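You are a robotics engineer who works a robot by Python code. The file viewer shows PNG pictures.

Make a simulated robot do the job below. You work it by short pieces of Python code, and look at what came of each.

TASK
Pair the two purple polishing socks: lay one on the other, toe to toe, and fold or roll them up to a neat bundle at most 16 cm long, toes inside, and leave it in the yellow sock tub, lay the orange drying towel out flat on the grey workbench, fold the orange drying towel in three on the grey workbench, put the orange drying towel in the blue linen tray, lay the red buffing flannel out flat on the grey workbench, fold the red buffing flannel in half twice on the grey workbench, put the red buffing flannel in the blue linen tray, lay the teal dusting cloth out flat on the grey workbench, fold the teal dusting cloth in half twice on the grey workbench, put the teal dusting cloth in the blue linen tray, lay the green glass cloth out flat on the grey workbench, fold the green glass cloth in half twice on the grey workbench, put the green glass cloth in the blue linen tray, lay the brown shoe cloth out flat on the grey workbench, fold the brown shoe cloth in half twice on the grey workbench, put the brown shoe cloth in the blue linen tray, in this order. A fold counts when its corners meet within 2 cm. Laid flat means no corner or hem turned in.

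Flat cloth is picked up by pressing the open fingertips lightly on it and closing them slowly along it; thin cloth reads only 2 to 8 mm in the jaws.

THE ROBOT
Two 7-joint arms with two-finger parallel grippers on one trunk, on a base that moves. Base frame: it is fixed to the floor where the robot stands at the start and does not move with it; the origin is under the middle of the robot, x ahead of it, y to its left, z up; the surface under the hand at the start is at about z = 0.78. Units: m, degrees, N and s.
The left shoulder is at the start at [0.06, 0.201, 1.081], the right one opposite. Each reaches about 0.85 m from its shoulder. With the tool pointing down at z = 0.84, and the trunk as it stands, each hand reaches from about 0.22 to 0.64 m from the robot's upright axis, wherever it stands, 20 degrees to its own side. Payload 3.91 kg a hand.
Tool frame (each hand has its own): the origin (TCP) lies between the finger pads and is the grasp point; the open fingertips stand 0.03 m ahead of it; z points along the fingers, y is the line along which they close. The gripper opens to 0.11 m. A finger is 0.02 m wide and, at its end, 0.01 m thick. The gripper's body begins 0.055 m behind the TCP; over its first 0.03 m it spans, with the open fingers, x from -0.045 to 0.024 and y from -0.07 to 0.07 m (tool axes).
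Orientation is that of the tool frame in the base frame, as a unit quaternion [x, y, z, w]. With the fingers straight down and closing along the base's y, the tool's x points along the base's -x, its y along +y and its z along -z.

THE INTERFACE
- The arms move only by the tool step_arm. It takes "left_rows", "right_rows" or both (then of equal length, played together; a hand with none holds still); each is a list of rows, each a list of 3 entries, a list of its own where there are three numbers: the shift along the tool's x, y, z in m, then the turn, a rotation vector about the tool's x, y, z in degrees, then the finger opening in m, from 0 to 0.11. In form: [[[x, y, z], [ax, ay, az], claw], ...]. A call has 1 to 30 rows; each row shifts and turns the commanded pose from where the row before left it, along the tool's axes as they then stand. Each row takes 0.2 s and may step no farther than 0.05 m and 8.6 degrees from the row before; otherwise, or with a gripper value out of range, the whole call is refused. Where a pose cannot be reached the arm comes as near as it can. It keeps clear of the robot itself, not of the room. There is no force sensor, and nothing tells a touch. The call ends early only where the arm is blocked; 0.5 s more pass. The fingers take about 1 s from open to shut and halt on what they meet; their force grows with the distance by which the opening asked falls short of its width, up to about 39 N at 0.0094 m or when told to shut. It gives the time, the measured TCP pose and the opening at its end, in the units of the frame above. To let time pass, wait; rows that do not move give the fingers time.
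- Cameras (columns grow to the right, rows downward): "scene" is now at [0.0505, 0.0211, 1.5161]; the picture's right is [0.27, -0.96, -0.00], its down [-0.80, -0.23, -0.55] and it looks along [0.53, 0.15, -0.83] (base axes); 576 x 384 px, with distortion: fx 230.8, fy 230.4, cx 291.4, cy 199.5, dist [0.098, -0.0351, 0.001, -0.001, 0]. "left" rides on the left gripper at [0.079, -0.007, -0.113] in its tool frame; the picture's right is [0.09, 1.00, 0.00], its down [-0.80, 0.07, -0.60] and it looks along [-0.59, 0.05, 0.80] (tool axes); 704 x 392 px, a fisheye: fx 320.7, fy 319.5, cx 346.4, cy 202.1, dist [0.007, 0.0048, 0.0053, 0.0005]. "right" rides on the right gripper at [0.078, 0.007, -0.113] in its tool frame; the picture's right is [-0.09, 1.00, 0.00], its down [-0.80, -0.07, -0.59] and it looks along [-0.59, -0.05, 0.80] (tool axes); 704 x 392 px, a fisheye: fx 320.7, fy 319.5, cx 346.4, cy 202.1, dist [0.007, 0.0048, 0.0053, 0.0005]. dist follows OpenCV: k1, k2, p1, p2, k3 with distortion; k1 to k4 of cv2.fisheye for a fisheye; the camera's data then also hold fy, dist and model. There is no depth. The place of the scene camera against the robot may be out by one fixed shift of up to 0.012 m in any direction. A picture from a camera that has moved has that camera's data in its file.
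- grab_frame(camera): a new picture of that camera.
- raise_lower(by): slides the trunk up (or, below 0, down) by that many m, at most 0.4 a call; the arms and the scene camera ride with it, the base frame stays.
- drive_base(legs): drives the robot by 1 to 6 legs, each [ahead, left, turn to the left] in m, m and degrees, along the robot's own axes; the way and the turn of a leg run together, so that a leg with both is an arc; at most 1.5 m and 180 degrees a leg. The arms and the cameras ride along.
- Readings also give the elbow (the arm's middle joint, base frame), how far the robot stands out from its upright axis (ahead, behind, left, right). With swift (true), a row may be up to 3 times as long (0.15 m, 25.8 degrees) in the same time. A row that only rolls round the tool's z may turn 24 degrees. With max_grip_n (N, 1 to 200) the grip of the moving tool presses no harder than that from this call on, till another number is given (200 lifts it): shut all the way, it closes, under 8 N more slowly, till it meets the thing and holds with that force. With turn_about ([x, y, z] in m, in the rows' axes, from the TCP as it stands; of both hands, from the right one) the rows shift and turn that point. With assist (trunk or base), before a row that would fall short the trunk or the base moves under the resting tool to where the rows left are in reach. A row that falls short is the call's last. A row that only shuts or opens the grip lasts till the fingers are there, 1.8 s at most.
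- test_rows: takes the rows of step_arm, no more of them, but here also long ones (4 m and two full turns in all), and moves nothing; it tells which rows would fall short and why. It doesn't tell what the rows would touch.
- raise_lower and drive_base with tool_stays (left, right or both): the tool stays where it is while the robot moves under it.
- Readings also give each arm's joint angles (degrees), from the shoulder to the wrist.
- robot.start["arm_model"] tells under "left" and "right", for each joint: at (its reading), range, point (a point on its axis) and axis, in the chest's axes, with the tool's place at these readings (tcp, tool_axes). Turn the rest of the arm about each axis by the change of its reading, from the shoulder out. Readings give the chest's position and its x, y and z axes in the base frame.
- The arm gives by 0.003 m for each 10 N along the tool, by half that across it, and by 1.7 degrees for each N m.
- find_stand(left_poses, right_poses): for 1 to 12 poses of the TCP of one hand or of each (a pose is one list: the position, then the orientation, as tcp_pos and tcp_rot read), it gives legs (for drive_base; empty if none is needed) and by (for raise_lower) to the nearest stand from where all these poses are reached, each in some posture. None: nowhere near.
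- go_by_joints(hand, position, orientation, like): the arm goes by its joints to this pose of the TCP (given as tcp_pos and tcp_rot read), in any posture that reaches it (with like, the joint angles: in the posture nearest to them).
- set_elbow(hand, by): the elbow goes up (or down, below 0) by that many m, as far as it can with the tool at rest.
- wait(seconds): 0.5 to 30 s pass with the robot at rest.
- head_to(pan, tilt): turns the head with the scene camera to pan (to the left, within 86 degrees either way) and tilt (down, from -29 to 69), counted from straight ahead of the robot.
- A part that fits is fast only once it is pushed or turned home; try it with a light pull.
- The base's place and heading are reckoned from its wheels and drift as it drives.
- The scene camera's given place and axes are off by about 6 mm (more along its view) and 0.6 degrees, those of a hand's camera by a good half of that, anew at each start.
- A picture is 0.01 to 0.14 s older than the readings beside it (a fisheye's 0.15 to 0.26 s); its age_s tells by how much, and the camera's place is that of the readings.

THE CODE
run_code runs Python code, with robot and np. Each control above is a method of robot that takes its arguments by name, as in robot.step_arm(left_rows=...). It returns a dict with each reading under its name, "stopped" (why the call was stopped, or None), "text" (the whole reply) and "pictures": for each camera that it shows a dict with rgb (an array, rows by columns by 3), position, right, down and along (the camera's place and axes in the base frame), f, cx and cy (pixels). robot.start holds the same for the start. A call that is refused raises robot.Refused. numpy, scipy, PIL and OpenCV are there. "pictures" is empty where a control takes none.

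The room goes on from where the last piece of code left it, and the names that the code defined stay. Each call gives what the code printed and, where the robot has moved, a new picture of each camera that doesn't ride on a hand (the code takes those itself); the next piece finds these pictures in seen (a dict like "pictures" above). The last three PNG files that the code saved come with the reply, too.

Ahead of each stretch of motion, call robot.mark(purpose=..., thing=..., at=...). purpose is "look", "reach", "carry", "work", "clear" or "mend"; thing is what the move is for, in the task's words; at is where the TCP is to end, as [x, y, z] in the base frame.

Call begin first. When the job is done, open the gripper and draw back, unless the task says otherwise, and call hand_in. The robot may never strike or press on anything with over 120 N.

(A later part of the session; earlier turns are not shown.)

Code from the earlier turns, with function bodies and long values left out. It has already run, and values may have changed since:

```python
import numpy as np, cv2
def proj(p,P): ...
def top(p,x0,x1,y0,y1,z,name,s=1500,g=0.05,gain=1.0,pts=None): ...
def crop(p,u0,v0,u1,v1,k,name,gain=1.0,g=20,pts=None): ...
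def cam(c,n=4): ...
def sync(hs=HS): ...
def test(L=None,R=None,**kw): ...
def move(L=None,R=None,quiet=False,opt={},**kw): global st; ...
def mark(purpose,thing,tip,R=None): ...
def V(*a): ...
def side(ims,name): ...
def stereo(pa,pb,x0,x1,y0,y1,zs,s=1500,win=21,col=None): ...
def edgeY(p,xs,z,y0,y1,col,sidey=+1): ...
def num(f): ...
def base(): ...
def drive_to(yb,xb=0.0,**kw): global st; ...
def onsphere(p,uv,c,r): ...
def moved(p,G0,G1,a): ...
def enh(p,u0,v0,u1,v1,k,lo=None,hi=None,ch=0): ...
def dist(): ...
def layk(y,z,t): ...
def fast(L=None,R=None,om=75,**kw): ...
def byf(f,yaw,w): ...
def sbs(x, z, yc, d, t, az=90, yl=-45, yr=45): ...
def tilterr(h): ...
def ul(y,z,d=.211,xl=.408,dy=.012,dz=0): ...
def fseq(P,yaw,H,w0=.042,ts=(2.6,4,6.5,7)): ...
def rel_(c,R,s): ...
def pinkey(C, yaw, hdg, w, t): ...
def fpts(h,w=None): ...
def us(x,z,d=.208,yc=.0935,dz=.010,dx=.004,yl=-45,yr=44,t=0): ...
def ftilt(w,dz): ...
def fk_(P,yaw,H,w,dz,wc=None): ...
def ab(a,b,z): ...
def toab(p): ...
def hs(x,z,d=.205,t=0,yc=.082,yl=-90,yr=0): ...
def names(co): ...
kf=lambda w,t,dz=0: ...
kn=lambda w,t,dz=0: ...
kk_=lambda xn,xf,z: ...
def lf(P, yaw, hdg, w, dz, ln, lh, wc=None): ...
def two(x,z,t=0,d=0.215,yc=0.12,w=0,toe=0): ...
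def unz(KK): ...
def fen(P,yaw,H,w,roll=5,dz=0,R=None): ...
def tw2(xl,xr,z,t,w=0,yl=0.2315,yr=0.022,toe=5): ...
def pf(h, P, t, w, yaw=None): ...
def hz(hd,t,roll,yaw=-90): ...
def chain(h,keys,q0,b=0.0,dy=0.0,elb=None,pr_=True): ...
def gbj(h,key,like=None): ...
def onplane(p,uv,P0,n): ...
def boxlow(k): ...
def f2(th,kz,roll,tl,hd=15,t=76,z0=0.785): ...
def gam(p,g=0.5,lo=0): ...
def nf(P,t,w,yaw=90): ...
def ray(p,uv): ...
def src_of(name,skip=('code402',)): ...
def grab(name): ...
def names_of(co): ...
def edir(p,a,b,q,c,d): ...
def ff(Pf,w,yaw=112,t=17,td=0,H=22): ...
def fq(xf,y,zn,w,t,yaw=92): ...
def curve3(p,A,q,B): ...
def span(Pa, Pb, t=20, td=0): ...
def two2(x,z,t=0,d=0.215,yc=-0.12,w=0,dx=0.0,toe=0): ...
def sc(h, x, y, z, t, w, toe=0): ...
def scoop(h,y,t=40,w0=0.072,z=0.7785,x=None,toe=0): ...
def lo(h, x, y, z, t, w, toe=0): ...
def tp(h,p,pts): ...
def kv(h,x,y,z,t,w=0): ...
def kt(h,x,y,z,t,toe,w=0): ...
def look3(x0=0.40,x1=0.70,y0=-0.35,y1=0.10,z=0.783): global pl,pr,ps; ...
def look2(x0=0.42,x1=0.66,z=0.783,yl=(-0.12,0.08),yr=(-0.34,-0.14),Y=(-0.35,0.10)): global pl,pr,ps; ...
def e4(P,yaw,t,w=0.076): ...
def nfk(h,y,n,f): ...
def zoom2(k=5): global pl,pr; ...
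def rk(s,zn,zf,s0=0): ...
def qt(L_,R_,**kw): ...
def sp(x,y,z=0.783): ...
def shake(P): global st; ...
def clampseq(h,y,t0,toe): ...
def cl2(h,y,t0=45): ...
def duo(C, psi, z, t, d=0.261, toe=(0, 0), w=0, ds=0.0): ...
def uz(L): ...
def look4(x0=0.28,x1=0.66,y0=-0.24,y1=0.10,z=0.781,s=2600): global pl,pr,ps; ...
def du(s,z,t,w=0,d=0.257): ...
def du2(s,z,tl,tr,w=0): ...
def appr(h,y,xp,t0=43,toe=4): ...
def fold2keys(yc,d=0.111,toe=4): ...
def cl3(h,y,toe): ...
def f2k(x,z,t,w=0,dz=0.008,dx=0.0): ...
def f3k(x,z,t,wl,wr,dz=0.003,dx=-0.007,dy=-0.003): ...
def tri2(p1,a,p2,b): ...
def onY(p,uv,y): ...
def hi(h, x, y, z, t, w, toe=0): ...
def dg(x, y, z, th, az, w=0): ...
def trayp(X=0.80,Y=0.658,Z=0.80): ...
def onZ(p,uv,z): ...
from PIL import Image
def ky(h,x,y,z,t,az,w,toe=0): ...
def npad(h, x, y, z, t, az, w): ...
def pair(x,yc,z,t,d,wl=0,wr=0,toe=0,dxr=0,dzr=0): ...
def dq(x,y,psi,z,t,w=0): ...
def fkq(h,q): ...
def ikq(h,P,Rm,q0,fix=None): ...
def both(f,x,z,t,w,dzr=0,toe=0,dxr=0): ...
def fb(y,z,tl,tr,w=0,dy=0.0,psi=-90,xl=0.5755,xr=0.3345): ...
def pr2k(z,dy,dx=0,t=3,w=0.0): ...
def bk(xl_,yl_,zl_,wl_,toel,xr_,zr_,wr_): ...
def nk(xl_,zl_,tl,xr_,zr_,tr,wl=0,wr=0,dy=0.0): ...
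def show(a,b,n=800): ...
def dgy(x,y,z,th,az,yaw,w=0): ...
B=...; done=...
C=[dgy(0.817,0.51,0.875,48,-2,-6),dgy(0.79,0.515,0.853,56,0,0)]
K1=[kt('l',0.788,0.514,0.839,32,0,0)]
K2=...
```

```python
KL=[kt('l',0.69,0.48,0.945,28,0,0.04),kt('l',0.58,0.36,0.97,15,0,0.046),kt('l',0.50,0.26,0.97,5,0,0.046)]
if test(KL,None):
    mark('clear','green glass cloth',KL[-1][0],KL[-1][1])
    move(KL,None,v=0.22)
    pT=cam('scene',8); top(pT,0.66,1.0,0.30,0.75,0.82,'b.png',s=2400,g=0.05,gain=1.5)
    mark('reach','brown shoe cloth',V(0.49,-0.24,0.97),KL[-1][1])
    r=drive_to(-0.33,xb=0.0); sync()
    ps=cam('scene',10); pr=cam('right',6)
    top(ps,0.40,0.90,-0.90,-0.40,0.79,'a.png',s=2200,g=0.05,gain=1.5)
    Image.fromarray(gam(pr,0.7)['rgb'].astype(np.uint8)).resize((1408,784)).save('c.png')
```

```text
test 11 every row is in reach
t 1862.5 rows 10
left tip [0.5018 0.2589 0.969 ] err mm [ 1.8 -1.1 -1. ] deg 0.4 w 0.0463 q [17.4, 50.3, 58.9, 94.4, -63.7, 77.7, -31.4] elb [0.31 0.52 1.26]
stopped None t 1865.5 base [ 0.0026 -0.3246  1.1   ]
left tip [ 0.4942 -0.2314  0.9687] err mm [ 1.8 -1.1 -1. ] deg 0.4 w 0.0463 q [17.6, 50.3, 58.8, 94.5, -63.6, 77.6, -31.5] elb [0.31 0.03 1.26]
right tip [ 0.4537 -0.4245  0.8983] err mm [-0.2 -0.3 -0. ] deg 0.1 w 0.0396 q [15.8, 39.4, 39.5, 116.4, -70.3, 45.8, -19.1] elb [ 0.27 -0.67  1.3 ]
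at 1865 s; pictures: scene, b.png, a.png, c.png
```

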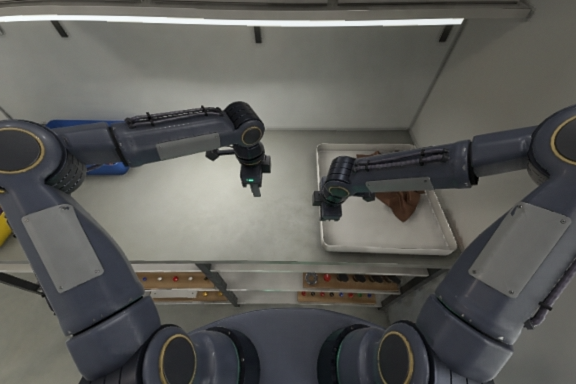

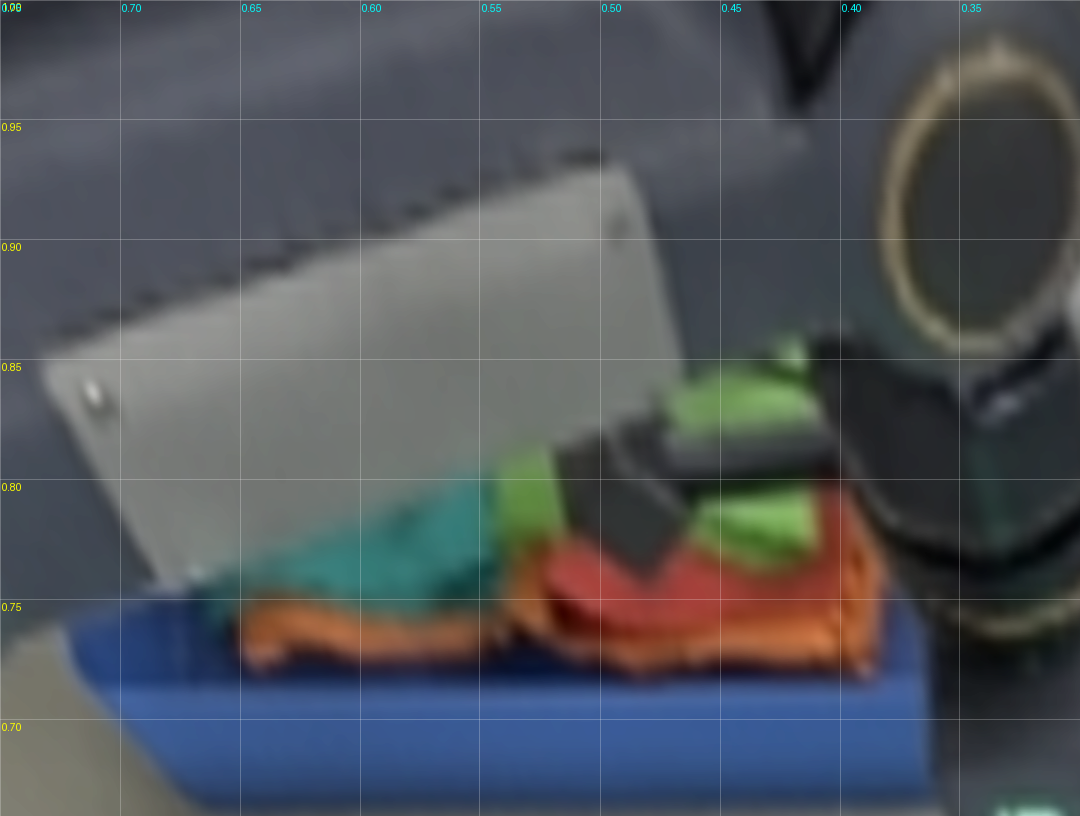

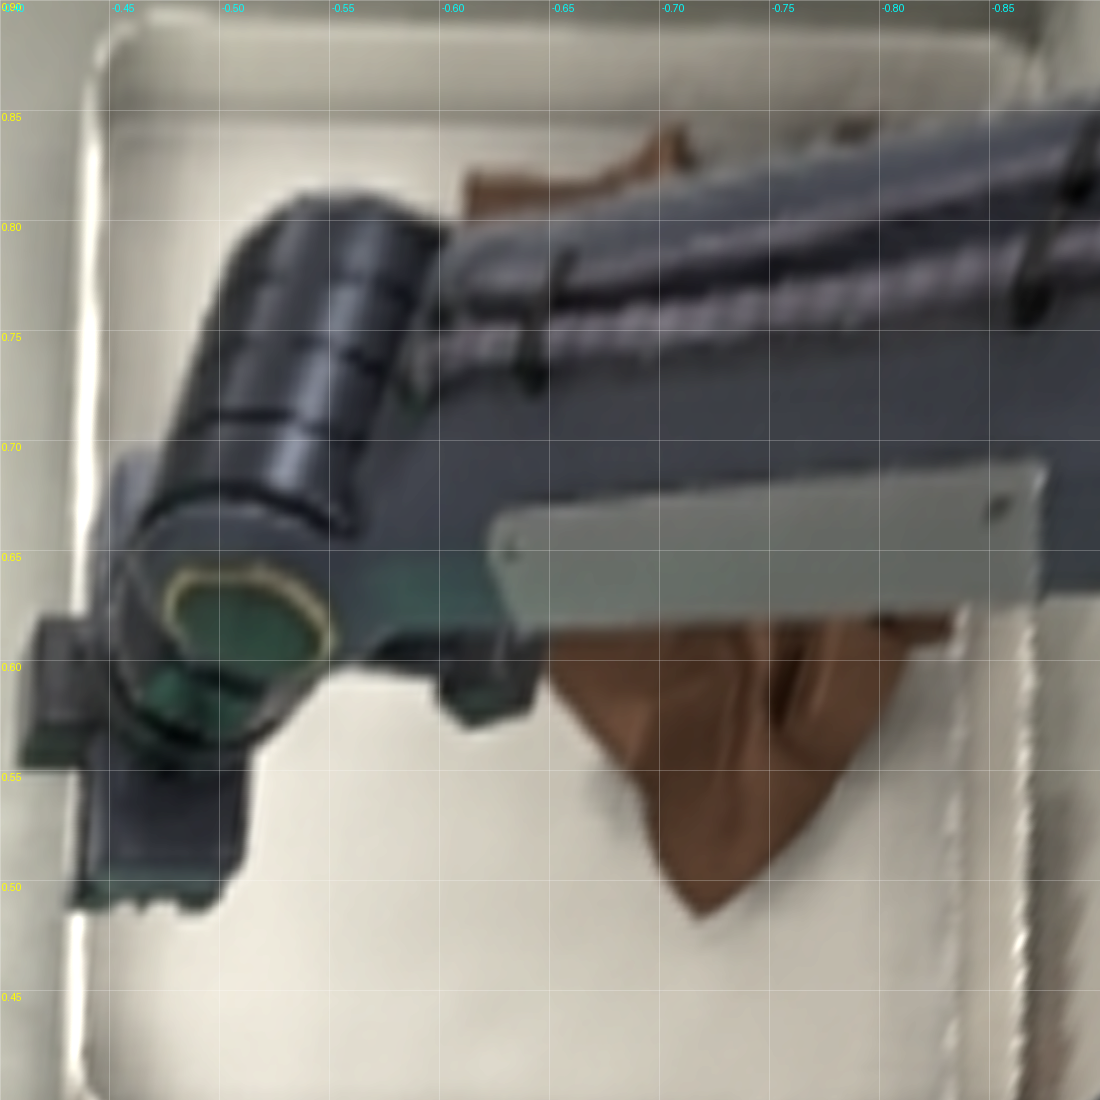

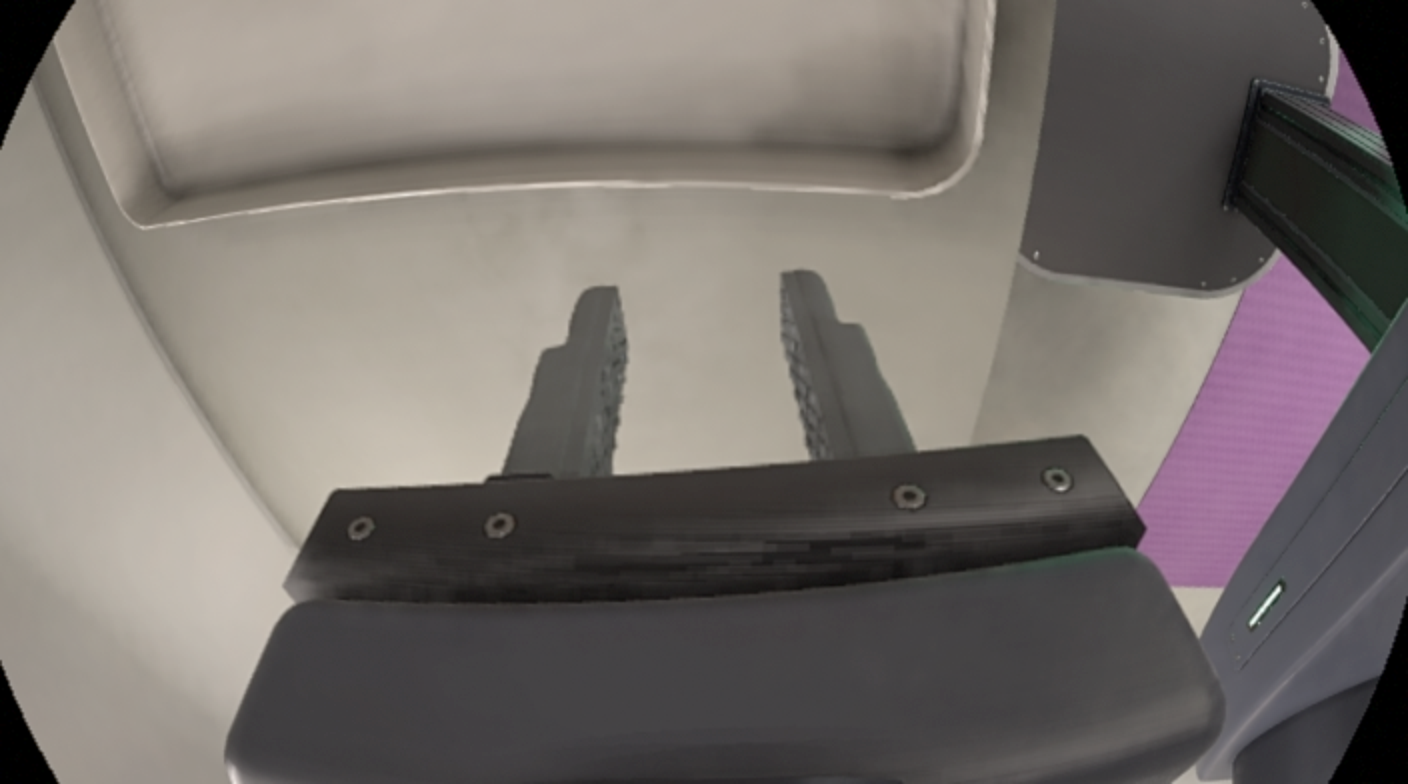

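```python
KL=[kt('l',0.57,-0.38,0.96,14,0,0.046),kt('l',0.65,-0.53,0.93,26,0,0.046)]
KR=[kt('r',0.475,-0.57,0.91,10,0,0.04),kt('r',0.50,-0.705,0.90,8,0,0.04)]
if test(KL,KR):
    mark('reach','brown shoe cloth',KR[-1][0],KR[-1][1])
    move(KL,KR,v=0.2)
    robot.wait(seconds=0.5)
    ps=cam('scene',10); pr=cam('right',8); pl=cam('left',8)
    side([top(gam(pl,0.6),0.44,0.88,-0.88,-0.54,0.79,None,s=2200,g=0.05),top(gam(pr,0.6),0.44,0.88,-0.88,-0.54,0.79,None,s=2200,g=0.05)],'a.png')
    top(gam(ps,0.7),0.44,0.88,-0.88,-0.54,0.79,'b.png',s=2200,g=0.05,gain=1.1)
    side([Image.fromarray(gam(pl,0.6)['rgb'].astype(np.uint8)),Image.fromarray(gam(pr,0.6)['rgb'].astype(np.uint8))],'c.png')
```

```text
test 10 every row is in reach
t 1868.0 rows 10
left tip [ 0.6516 -0.5324  0.9305] err mm [ 1.6 -2.4  0.5] deg 0.2 w 0.0463 q [-32.2, 89.2, 45.2, 24.4, -81.2, 73.3, -36.0] elb [ 0.35 -0.29  1.15]
right tip [ 0.5009 -0.7053  0.9001] err mm [ 0.9 -0.3  0.1] deg 0.3 w 0.0396 q [50.7, 36.1, 42.3, 94.9, -52.2, 53.9, -76.8] elb [ 0.2  -0.77  1.29]
at 1869 s; pictures: scene, a.png, b.png, c.png
```

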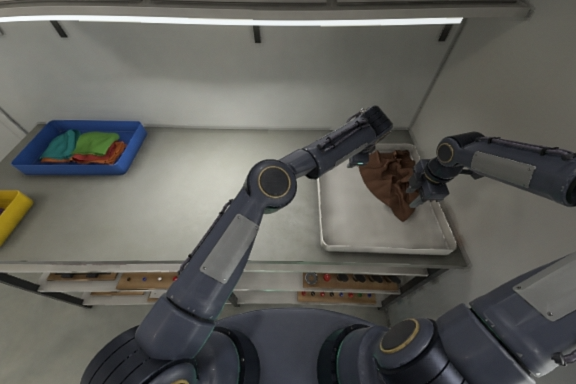

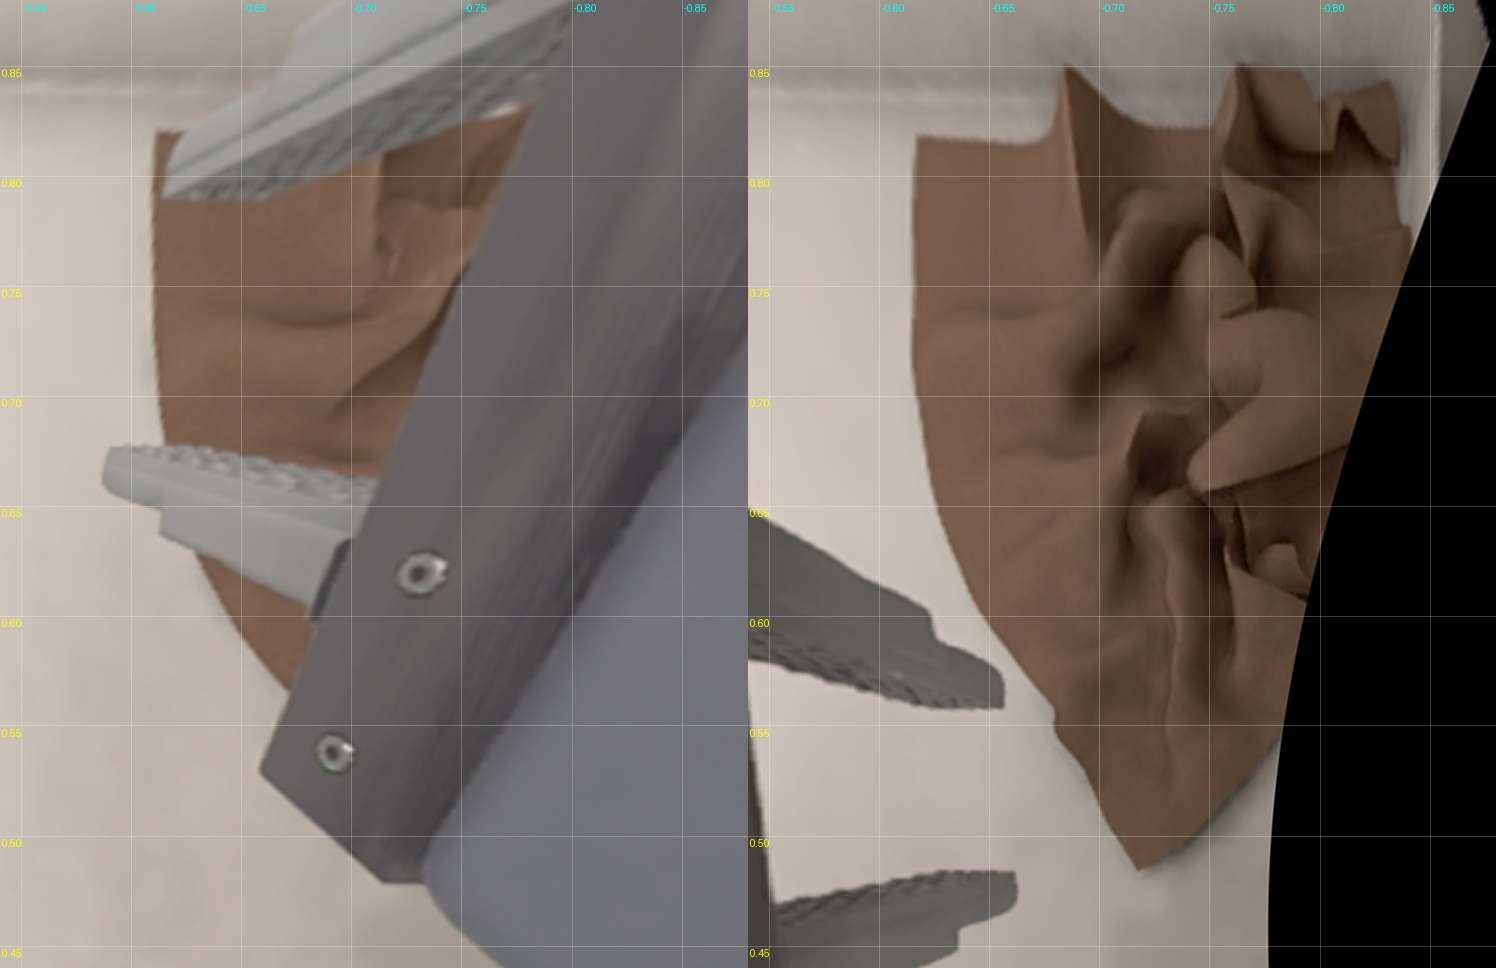

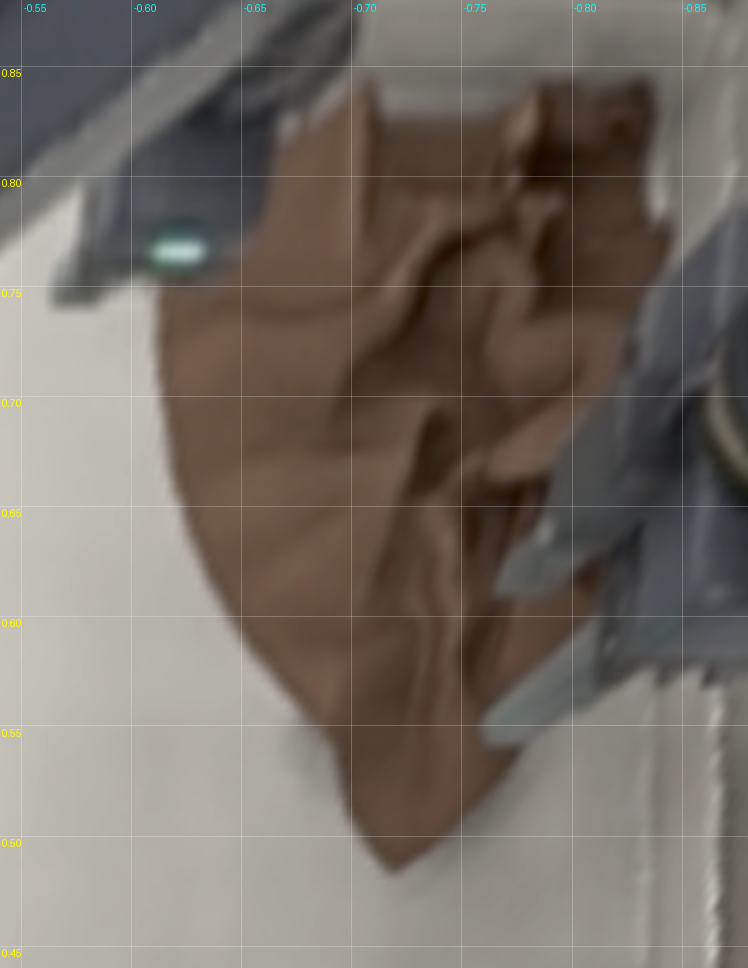

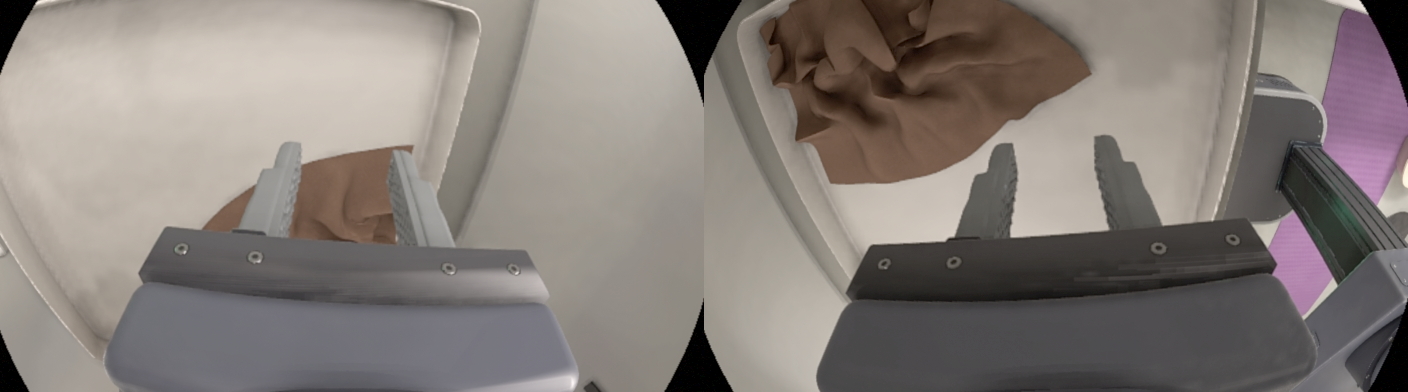

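```python
KL=[kt('l',0.60,-0.42,0.94,20,0,0.04),kt('l',0.53,-0.31,0.93,10,0,0.038),kt('l',0.50,-0.27,0.92,6,0,0.038)]
A=[npad('r',0.58,-0.69,0.895,14,-6,0.02),npad('r',0.71,-0.66,0.87,24,-16,0.004),npad('r',0.787,-0.641,0.815,30,-25,0.004)]
B=[npad('r',0.79,-0.641,0.7833,30,-25,0.004)]
C=[npad('r',0.78,-0.585,0.7833,30,-5,0.004),npad('r',0.745,-0.528,0.7833,26,18,0.004),npad('r',0.68,-0.50,0.7833,18,38,0.004),npad('r',0.61,-0.497,0.7833,12,52,0.004),npad('r',0.552,-0.498,0.7833,10,60,0.004)]
if test(KL+[KL[-1]]*6,A+B+C):
    mark('reach','brown shoe cloth',B[-1][0],B[-1][1])
    move(KL,A,v=0.17,quiet=True); move(None,B,v=0.035)
    pr=cam('right',6); crop(pr,200,40,500,250,4,'a.png',gain=1.8)
```

```text
test 26 every row is in reach
t 1873.3 rows 6
right tip [ 0.8    -0.6464  0.7913] err mm [ 0.6 -1.   2. ] deg 0.2 w 0.0039 q [14.8, 83.7, 26.3, 25.6, -67.2, 47.8, -51.8] elb [ 0.39 -0.62  1.09]
at 1873 s; pictures: scene, a.png
```

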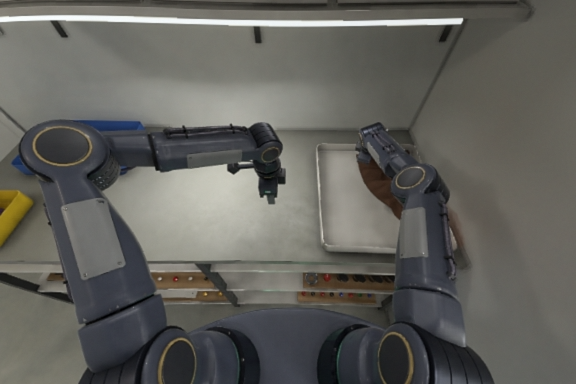

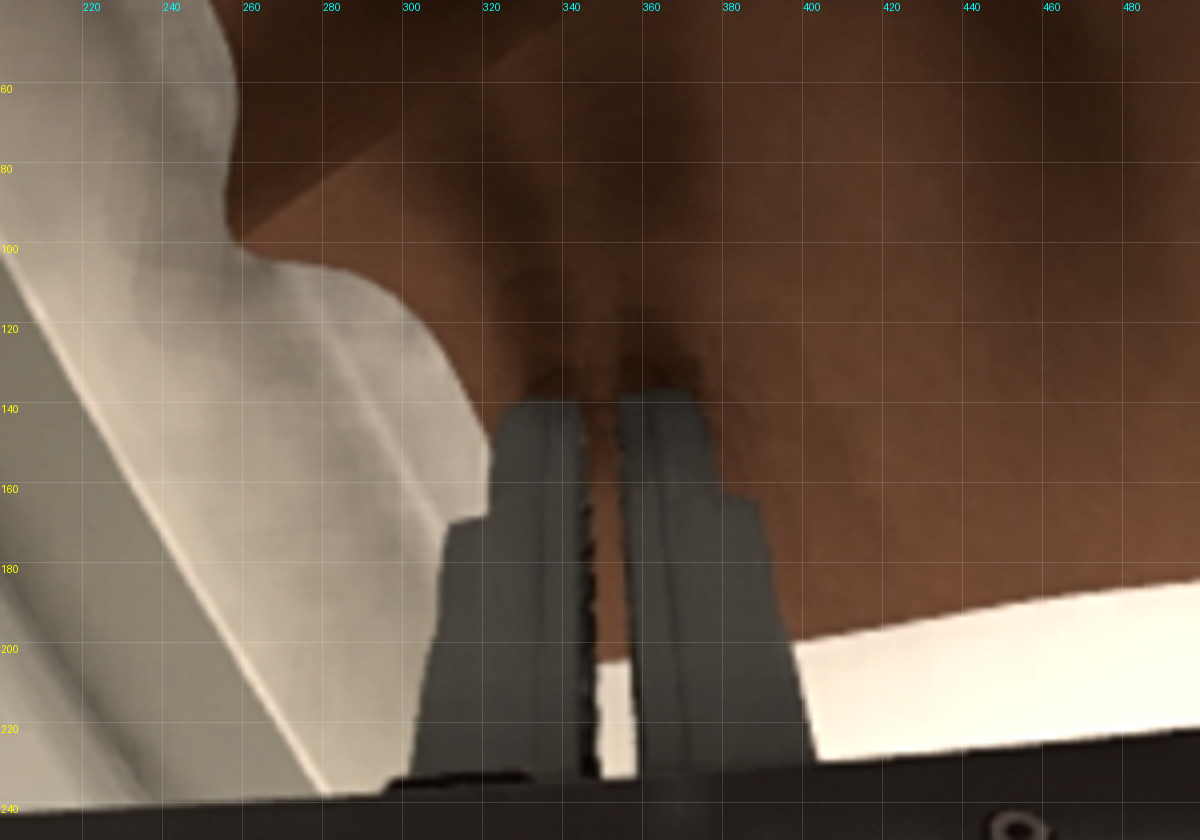

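```python
mark('work','brown shoe cloth',C[-1][0],C[-1][1])
move(None,C,v=0.09,om=35)
robot.wait(seconds=0.5)
ps=cam('scene',10); pr=cam('right',8)
top(gam(pr,0.6),0.44,0.88,-0.88,-0.42,0.787,'a.png',s=2200,g=0.05)
top(gam(ps,0.7),0.44,0.88,-0.88,-0.42,0.79,'b.png',s=2200,g=0.05,gain=1.1)
Image.fromarray(gam(pr,0.6)['rgb'].astype(np.uint8)).resize((1408,784)).save('c.png')
```

```text
t 1877.6 rows 20
right tip [ 0.5567 -0.487   0.7889] err mm [-1.3  0.8  3.6] deg 0.3 w 0.004 q [29.1, 64.4, 41.8, 86.6, -67.6, 52.4, -108.7] elb [ 0.34 -0.71  1.16]
at 1878 s; pictures: scene, a.png, b.png, c.png
```

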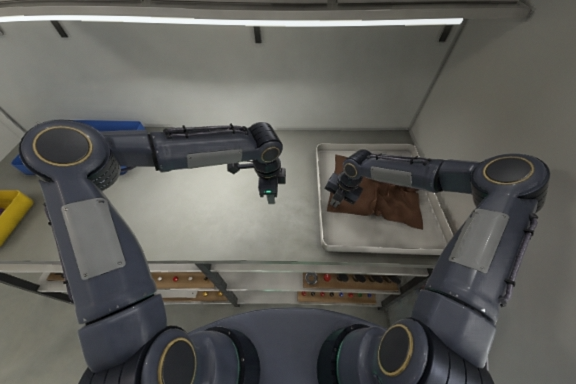

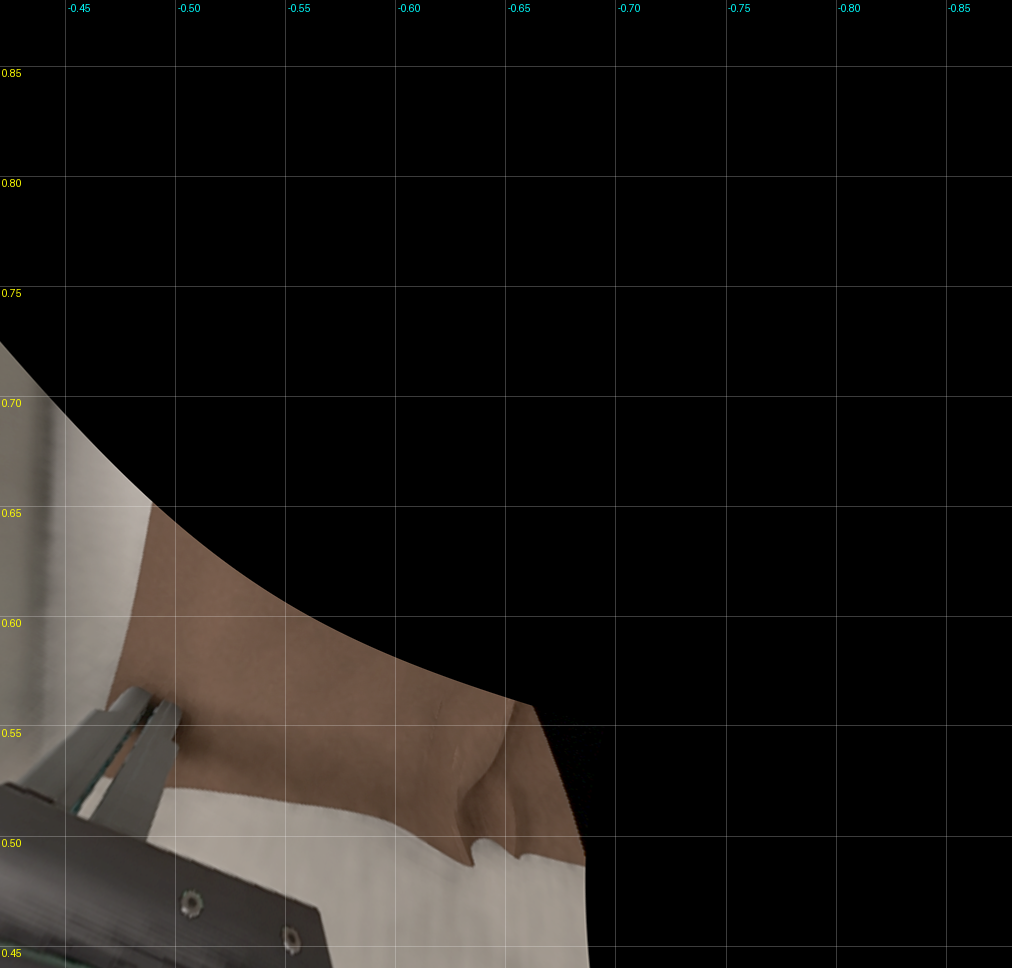

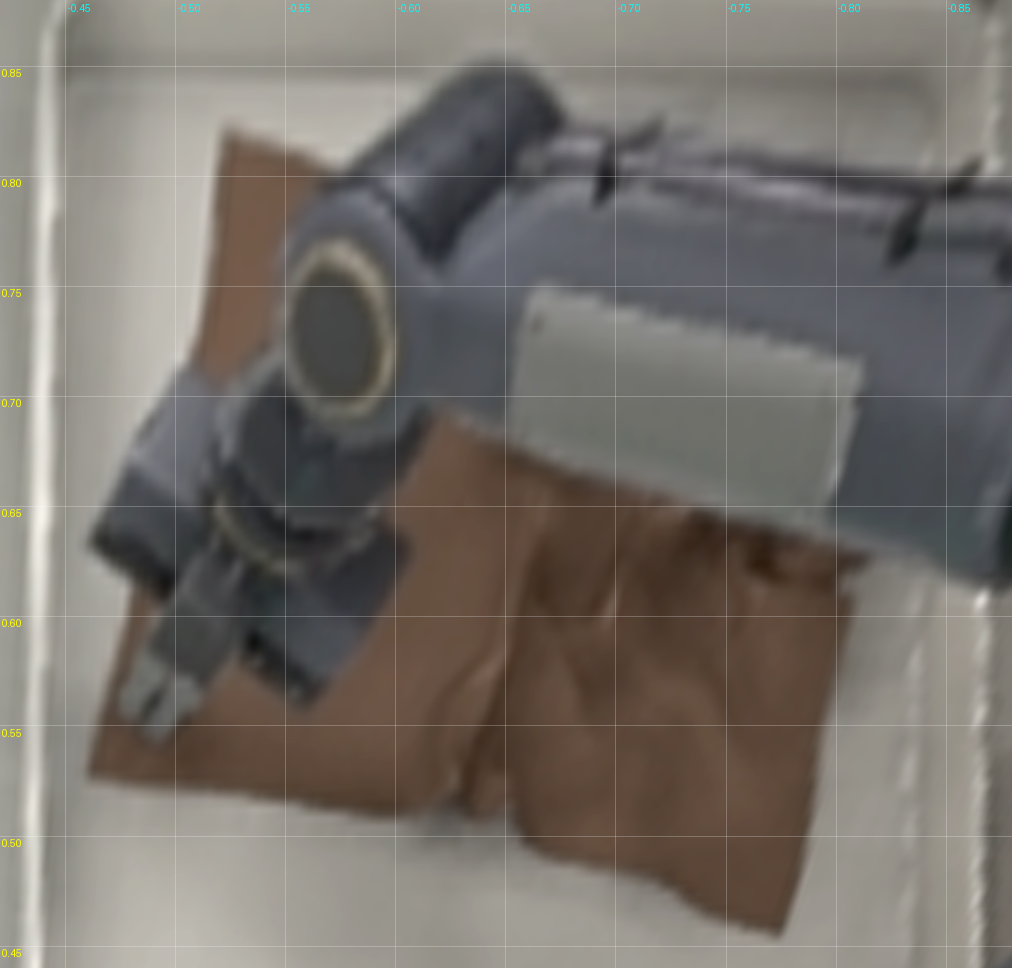

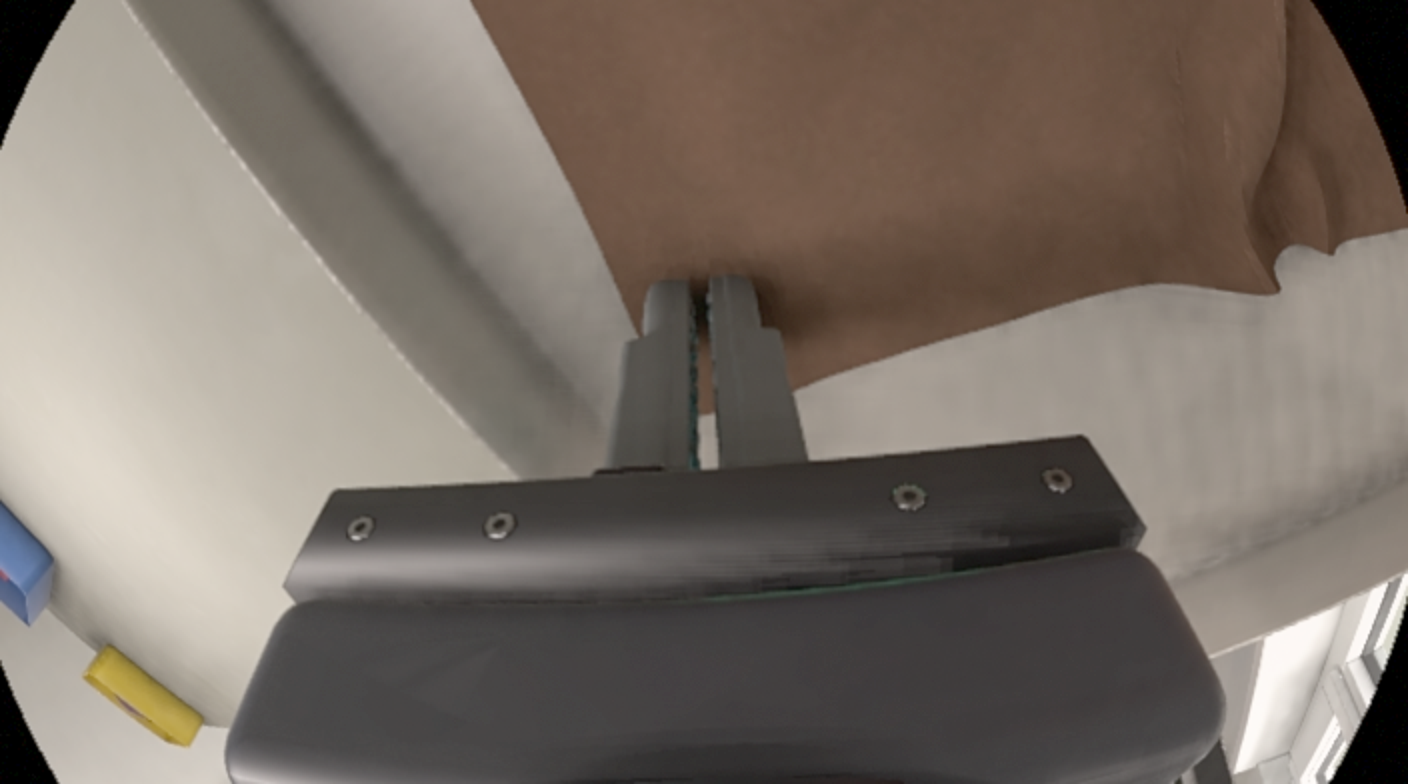

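```python
KR=[npad('r',0.552,-0.498,0.815,10,58,.004),ky('r',0.535,-0.58,0.86,6,30,.02),ky('r',0.51,-0.66,0.865,2,0,.036),ky('r',0.505,-0.675,0.86,0,-8,.036)]
KL=[kt('l',0.505,-0.28,0.92,6,0,.038),ky('l',0.525,-0.35,0.91,4,-3,.038),ky('l',0.55,-0.44,0.88,2,-7,.038),ky('l',0.566,-0.495,0.825,0,-9,.038)]
P1=[ky('l',0.567,-0.497,0.797,0,-9,.038)]
P2=[ky('l',0.567,-0.497,0.7832,0,-9,.038)]
P3=[ky('l',0.567,-0.497,0.7832,0,-9,.02),ky('l',0.567,-0.497,0.7832,0,-9,0.0)]
if test(KL+P1+P2,KR+[KR[-1]]*2):
    mark('reach','brown shoe cloth',P2[-1][0],P2[-1][1])
    move(KL+P1,KR+[KR[-1]],v=0.15,om=45,quiet=True); move(P2,None,v=0.03)
    pl=cam('left',6); crop(pl,220,40,500,250,4,'a.png',gain=1.8)
    pr=cam('right',6); top(gam(pr,0.6),0.40,0.72,-0.86,-0.54,0.787,'b.png',s=2600,g=0.02)
```

```text
test 15 every row is in reach
t 1884.2 rows 4
left tip [ 0.567  -0.4974  0.785 ] err mm [ 0.  -0.4  1.8] deg 0.1 w 0.0381 q [-23.6, 97.9, 46.8, 28.5, -67.6, 78.7, -48.6] elb [ 0.37 -0.26  1.08]
at 1884 s; pictures: scene, a.png, b.png
```

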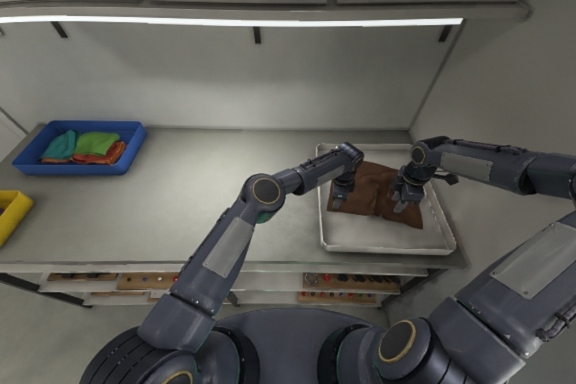

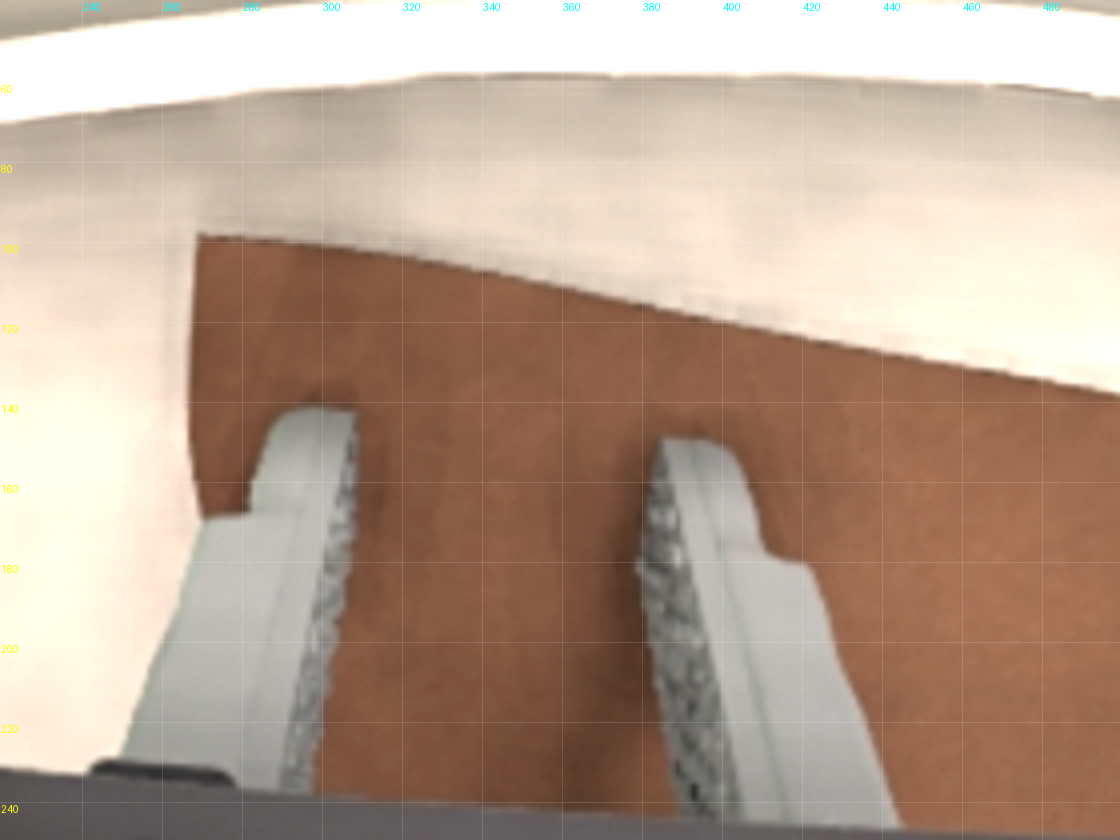

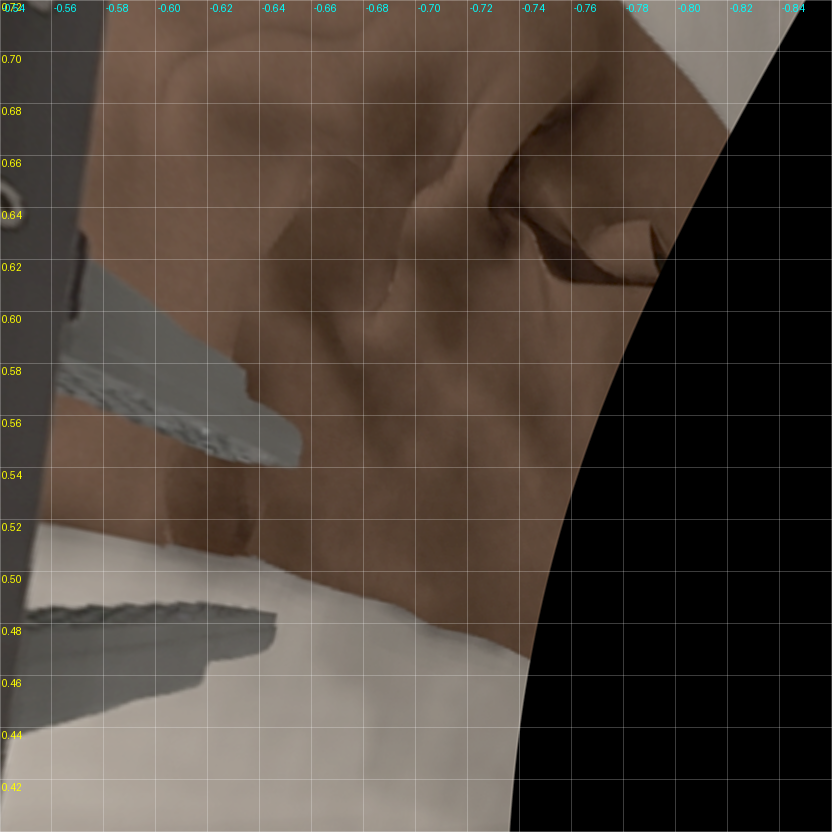

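```python
move(P3,None,T=[0.7,0.7])
KL=[ky('l',0.565,-0.492,0.83,0,-9,0),ky('l',0.555,-0.46,0.862,0,-8,0),ky('l',0.535,-0.385,0.862,0,-7,0)]
if test(KL,None):
    mark('carry','brown shoe cloth',KL[-1][0],KL[-1][1])
    move(KL,None,v=0.09)
    robot.wait(seconds=0.5)
    ps=cam('scene',10); pr=cam('right',8); pl=cam('left',6)
    crop(pl,220,40,500,250,4,'a.png',gain=1.6)
    top(gam(pr,0.6),0.40,0.72,-0.82,-0.50,0.787,'b.png',s=2600,g=0.02)
    top(gam(ps,0.7),0.40,0.88,-0.88,-0.36,0.79,'c.png',s=2000,g=0.05,gain=1.1)
```

```text
t 1892.6 rows 9
left tip [ 0.5671 -0.4973  0.785 ] err mm [ 0.1 -0.3  1.8] deg 0.4 w 0.0001 q [-23.7, 98.0, 46.7, 28.1, -67.4, 78.8, -48.8] elb [ 0.37 -0.26  1.08]
test 6 every row is in reach
t 1895.3 rows 11
left tip [ 0.5359 -0.3863  0.8607] err mm [ 0.9 -1.3 -1.3] deg 0.3 w 0.0001 q [-4.7, 76.2, 48.9, 68.1, -68.8, 77.4, -35.2] elb [ 0.39 -0.12  1.17]
at 1896 s; pictures: scene, a.png, b.png, c.png
```

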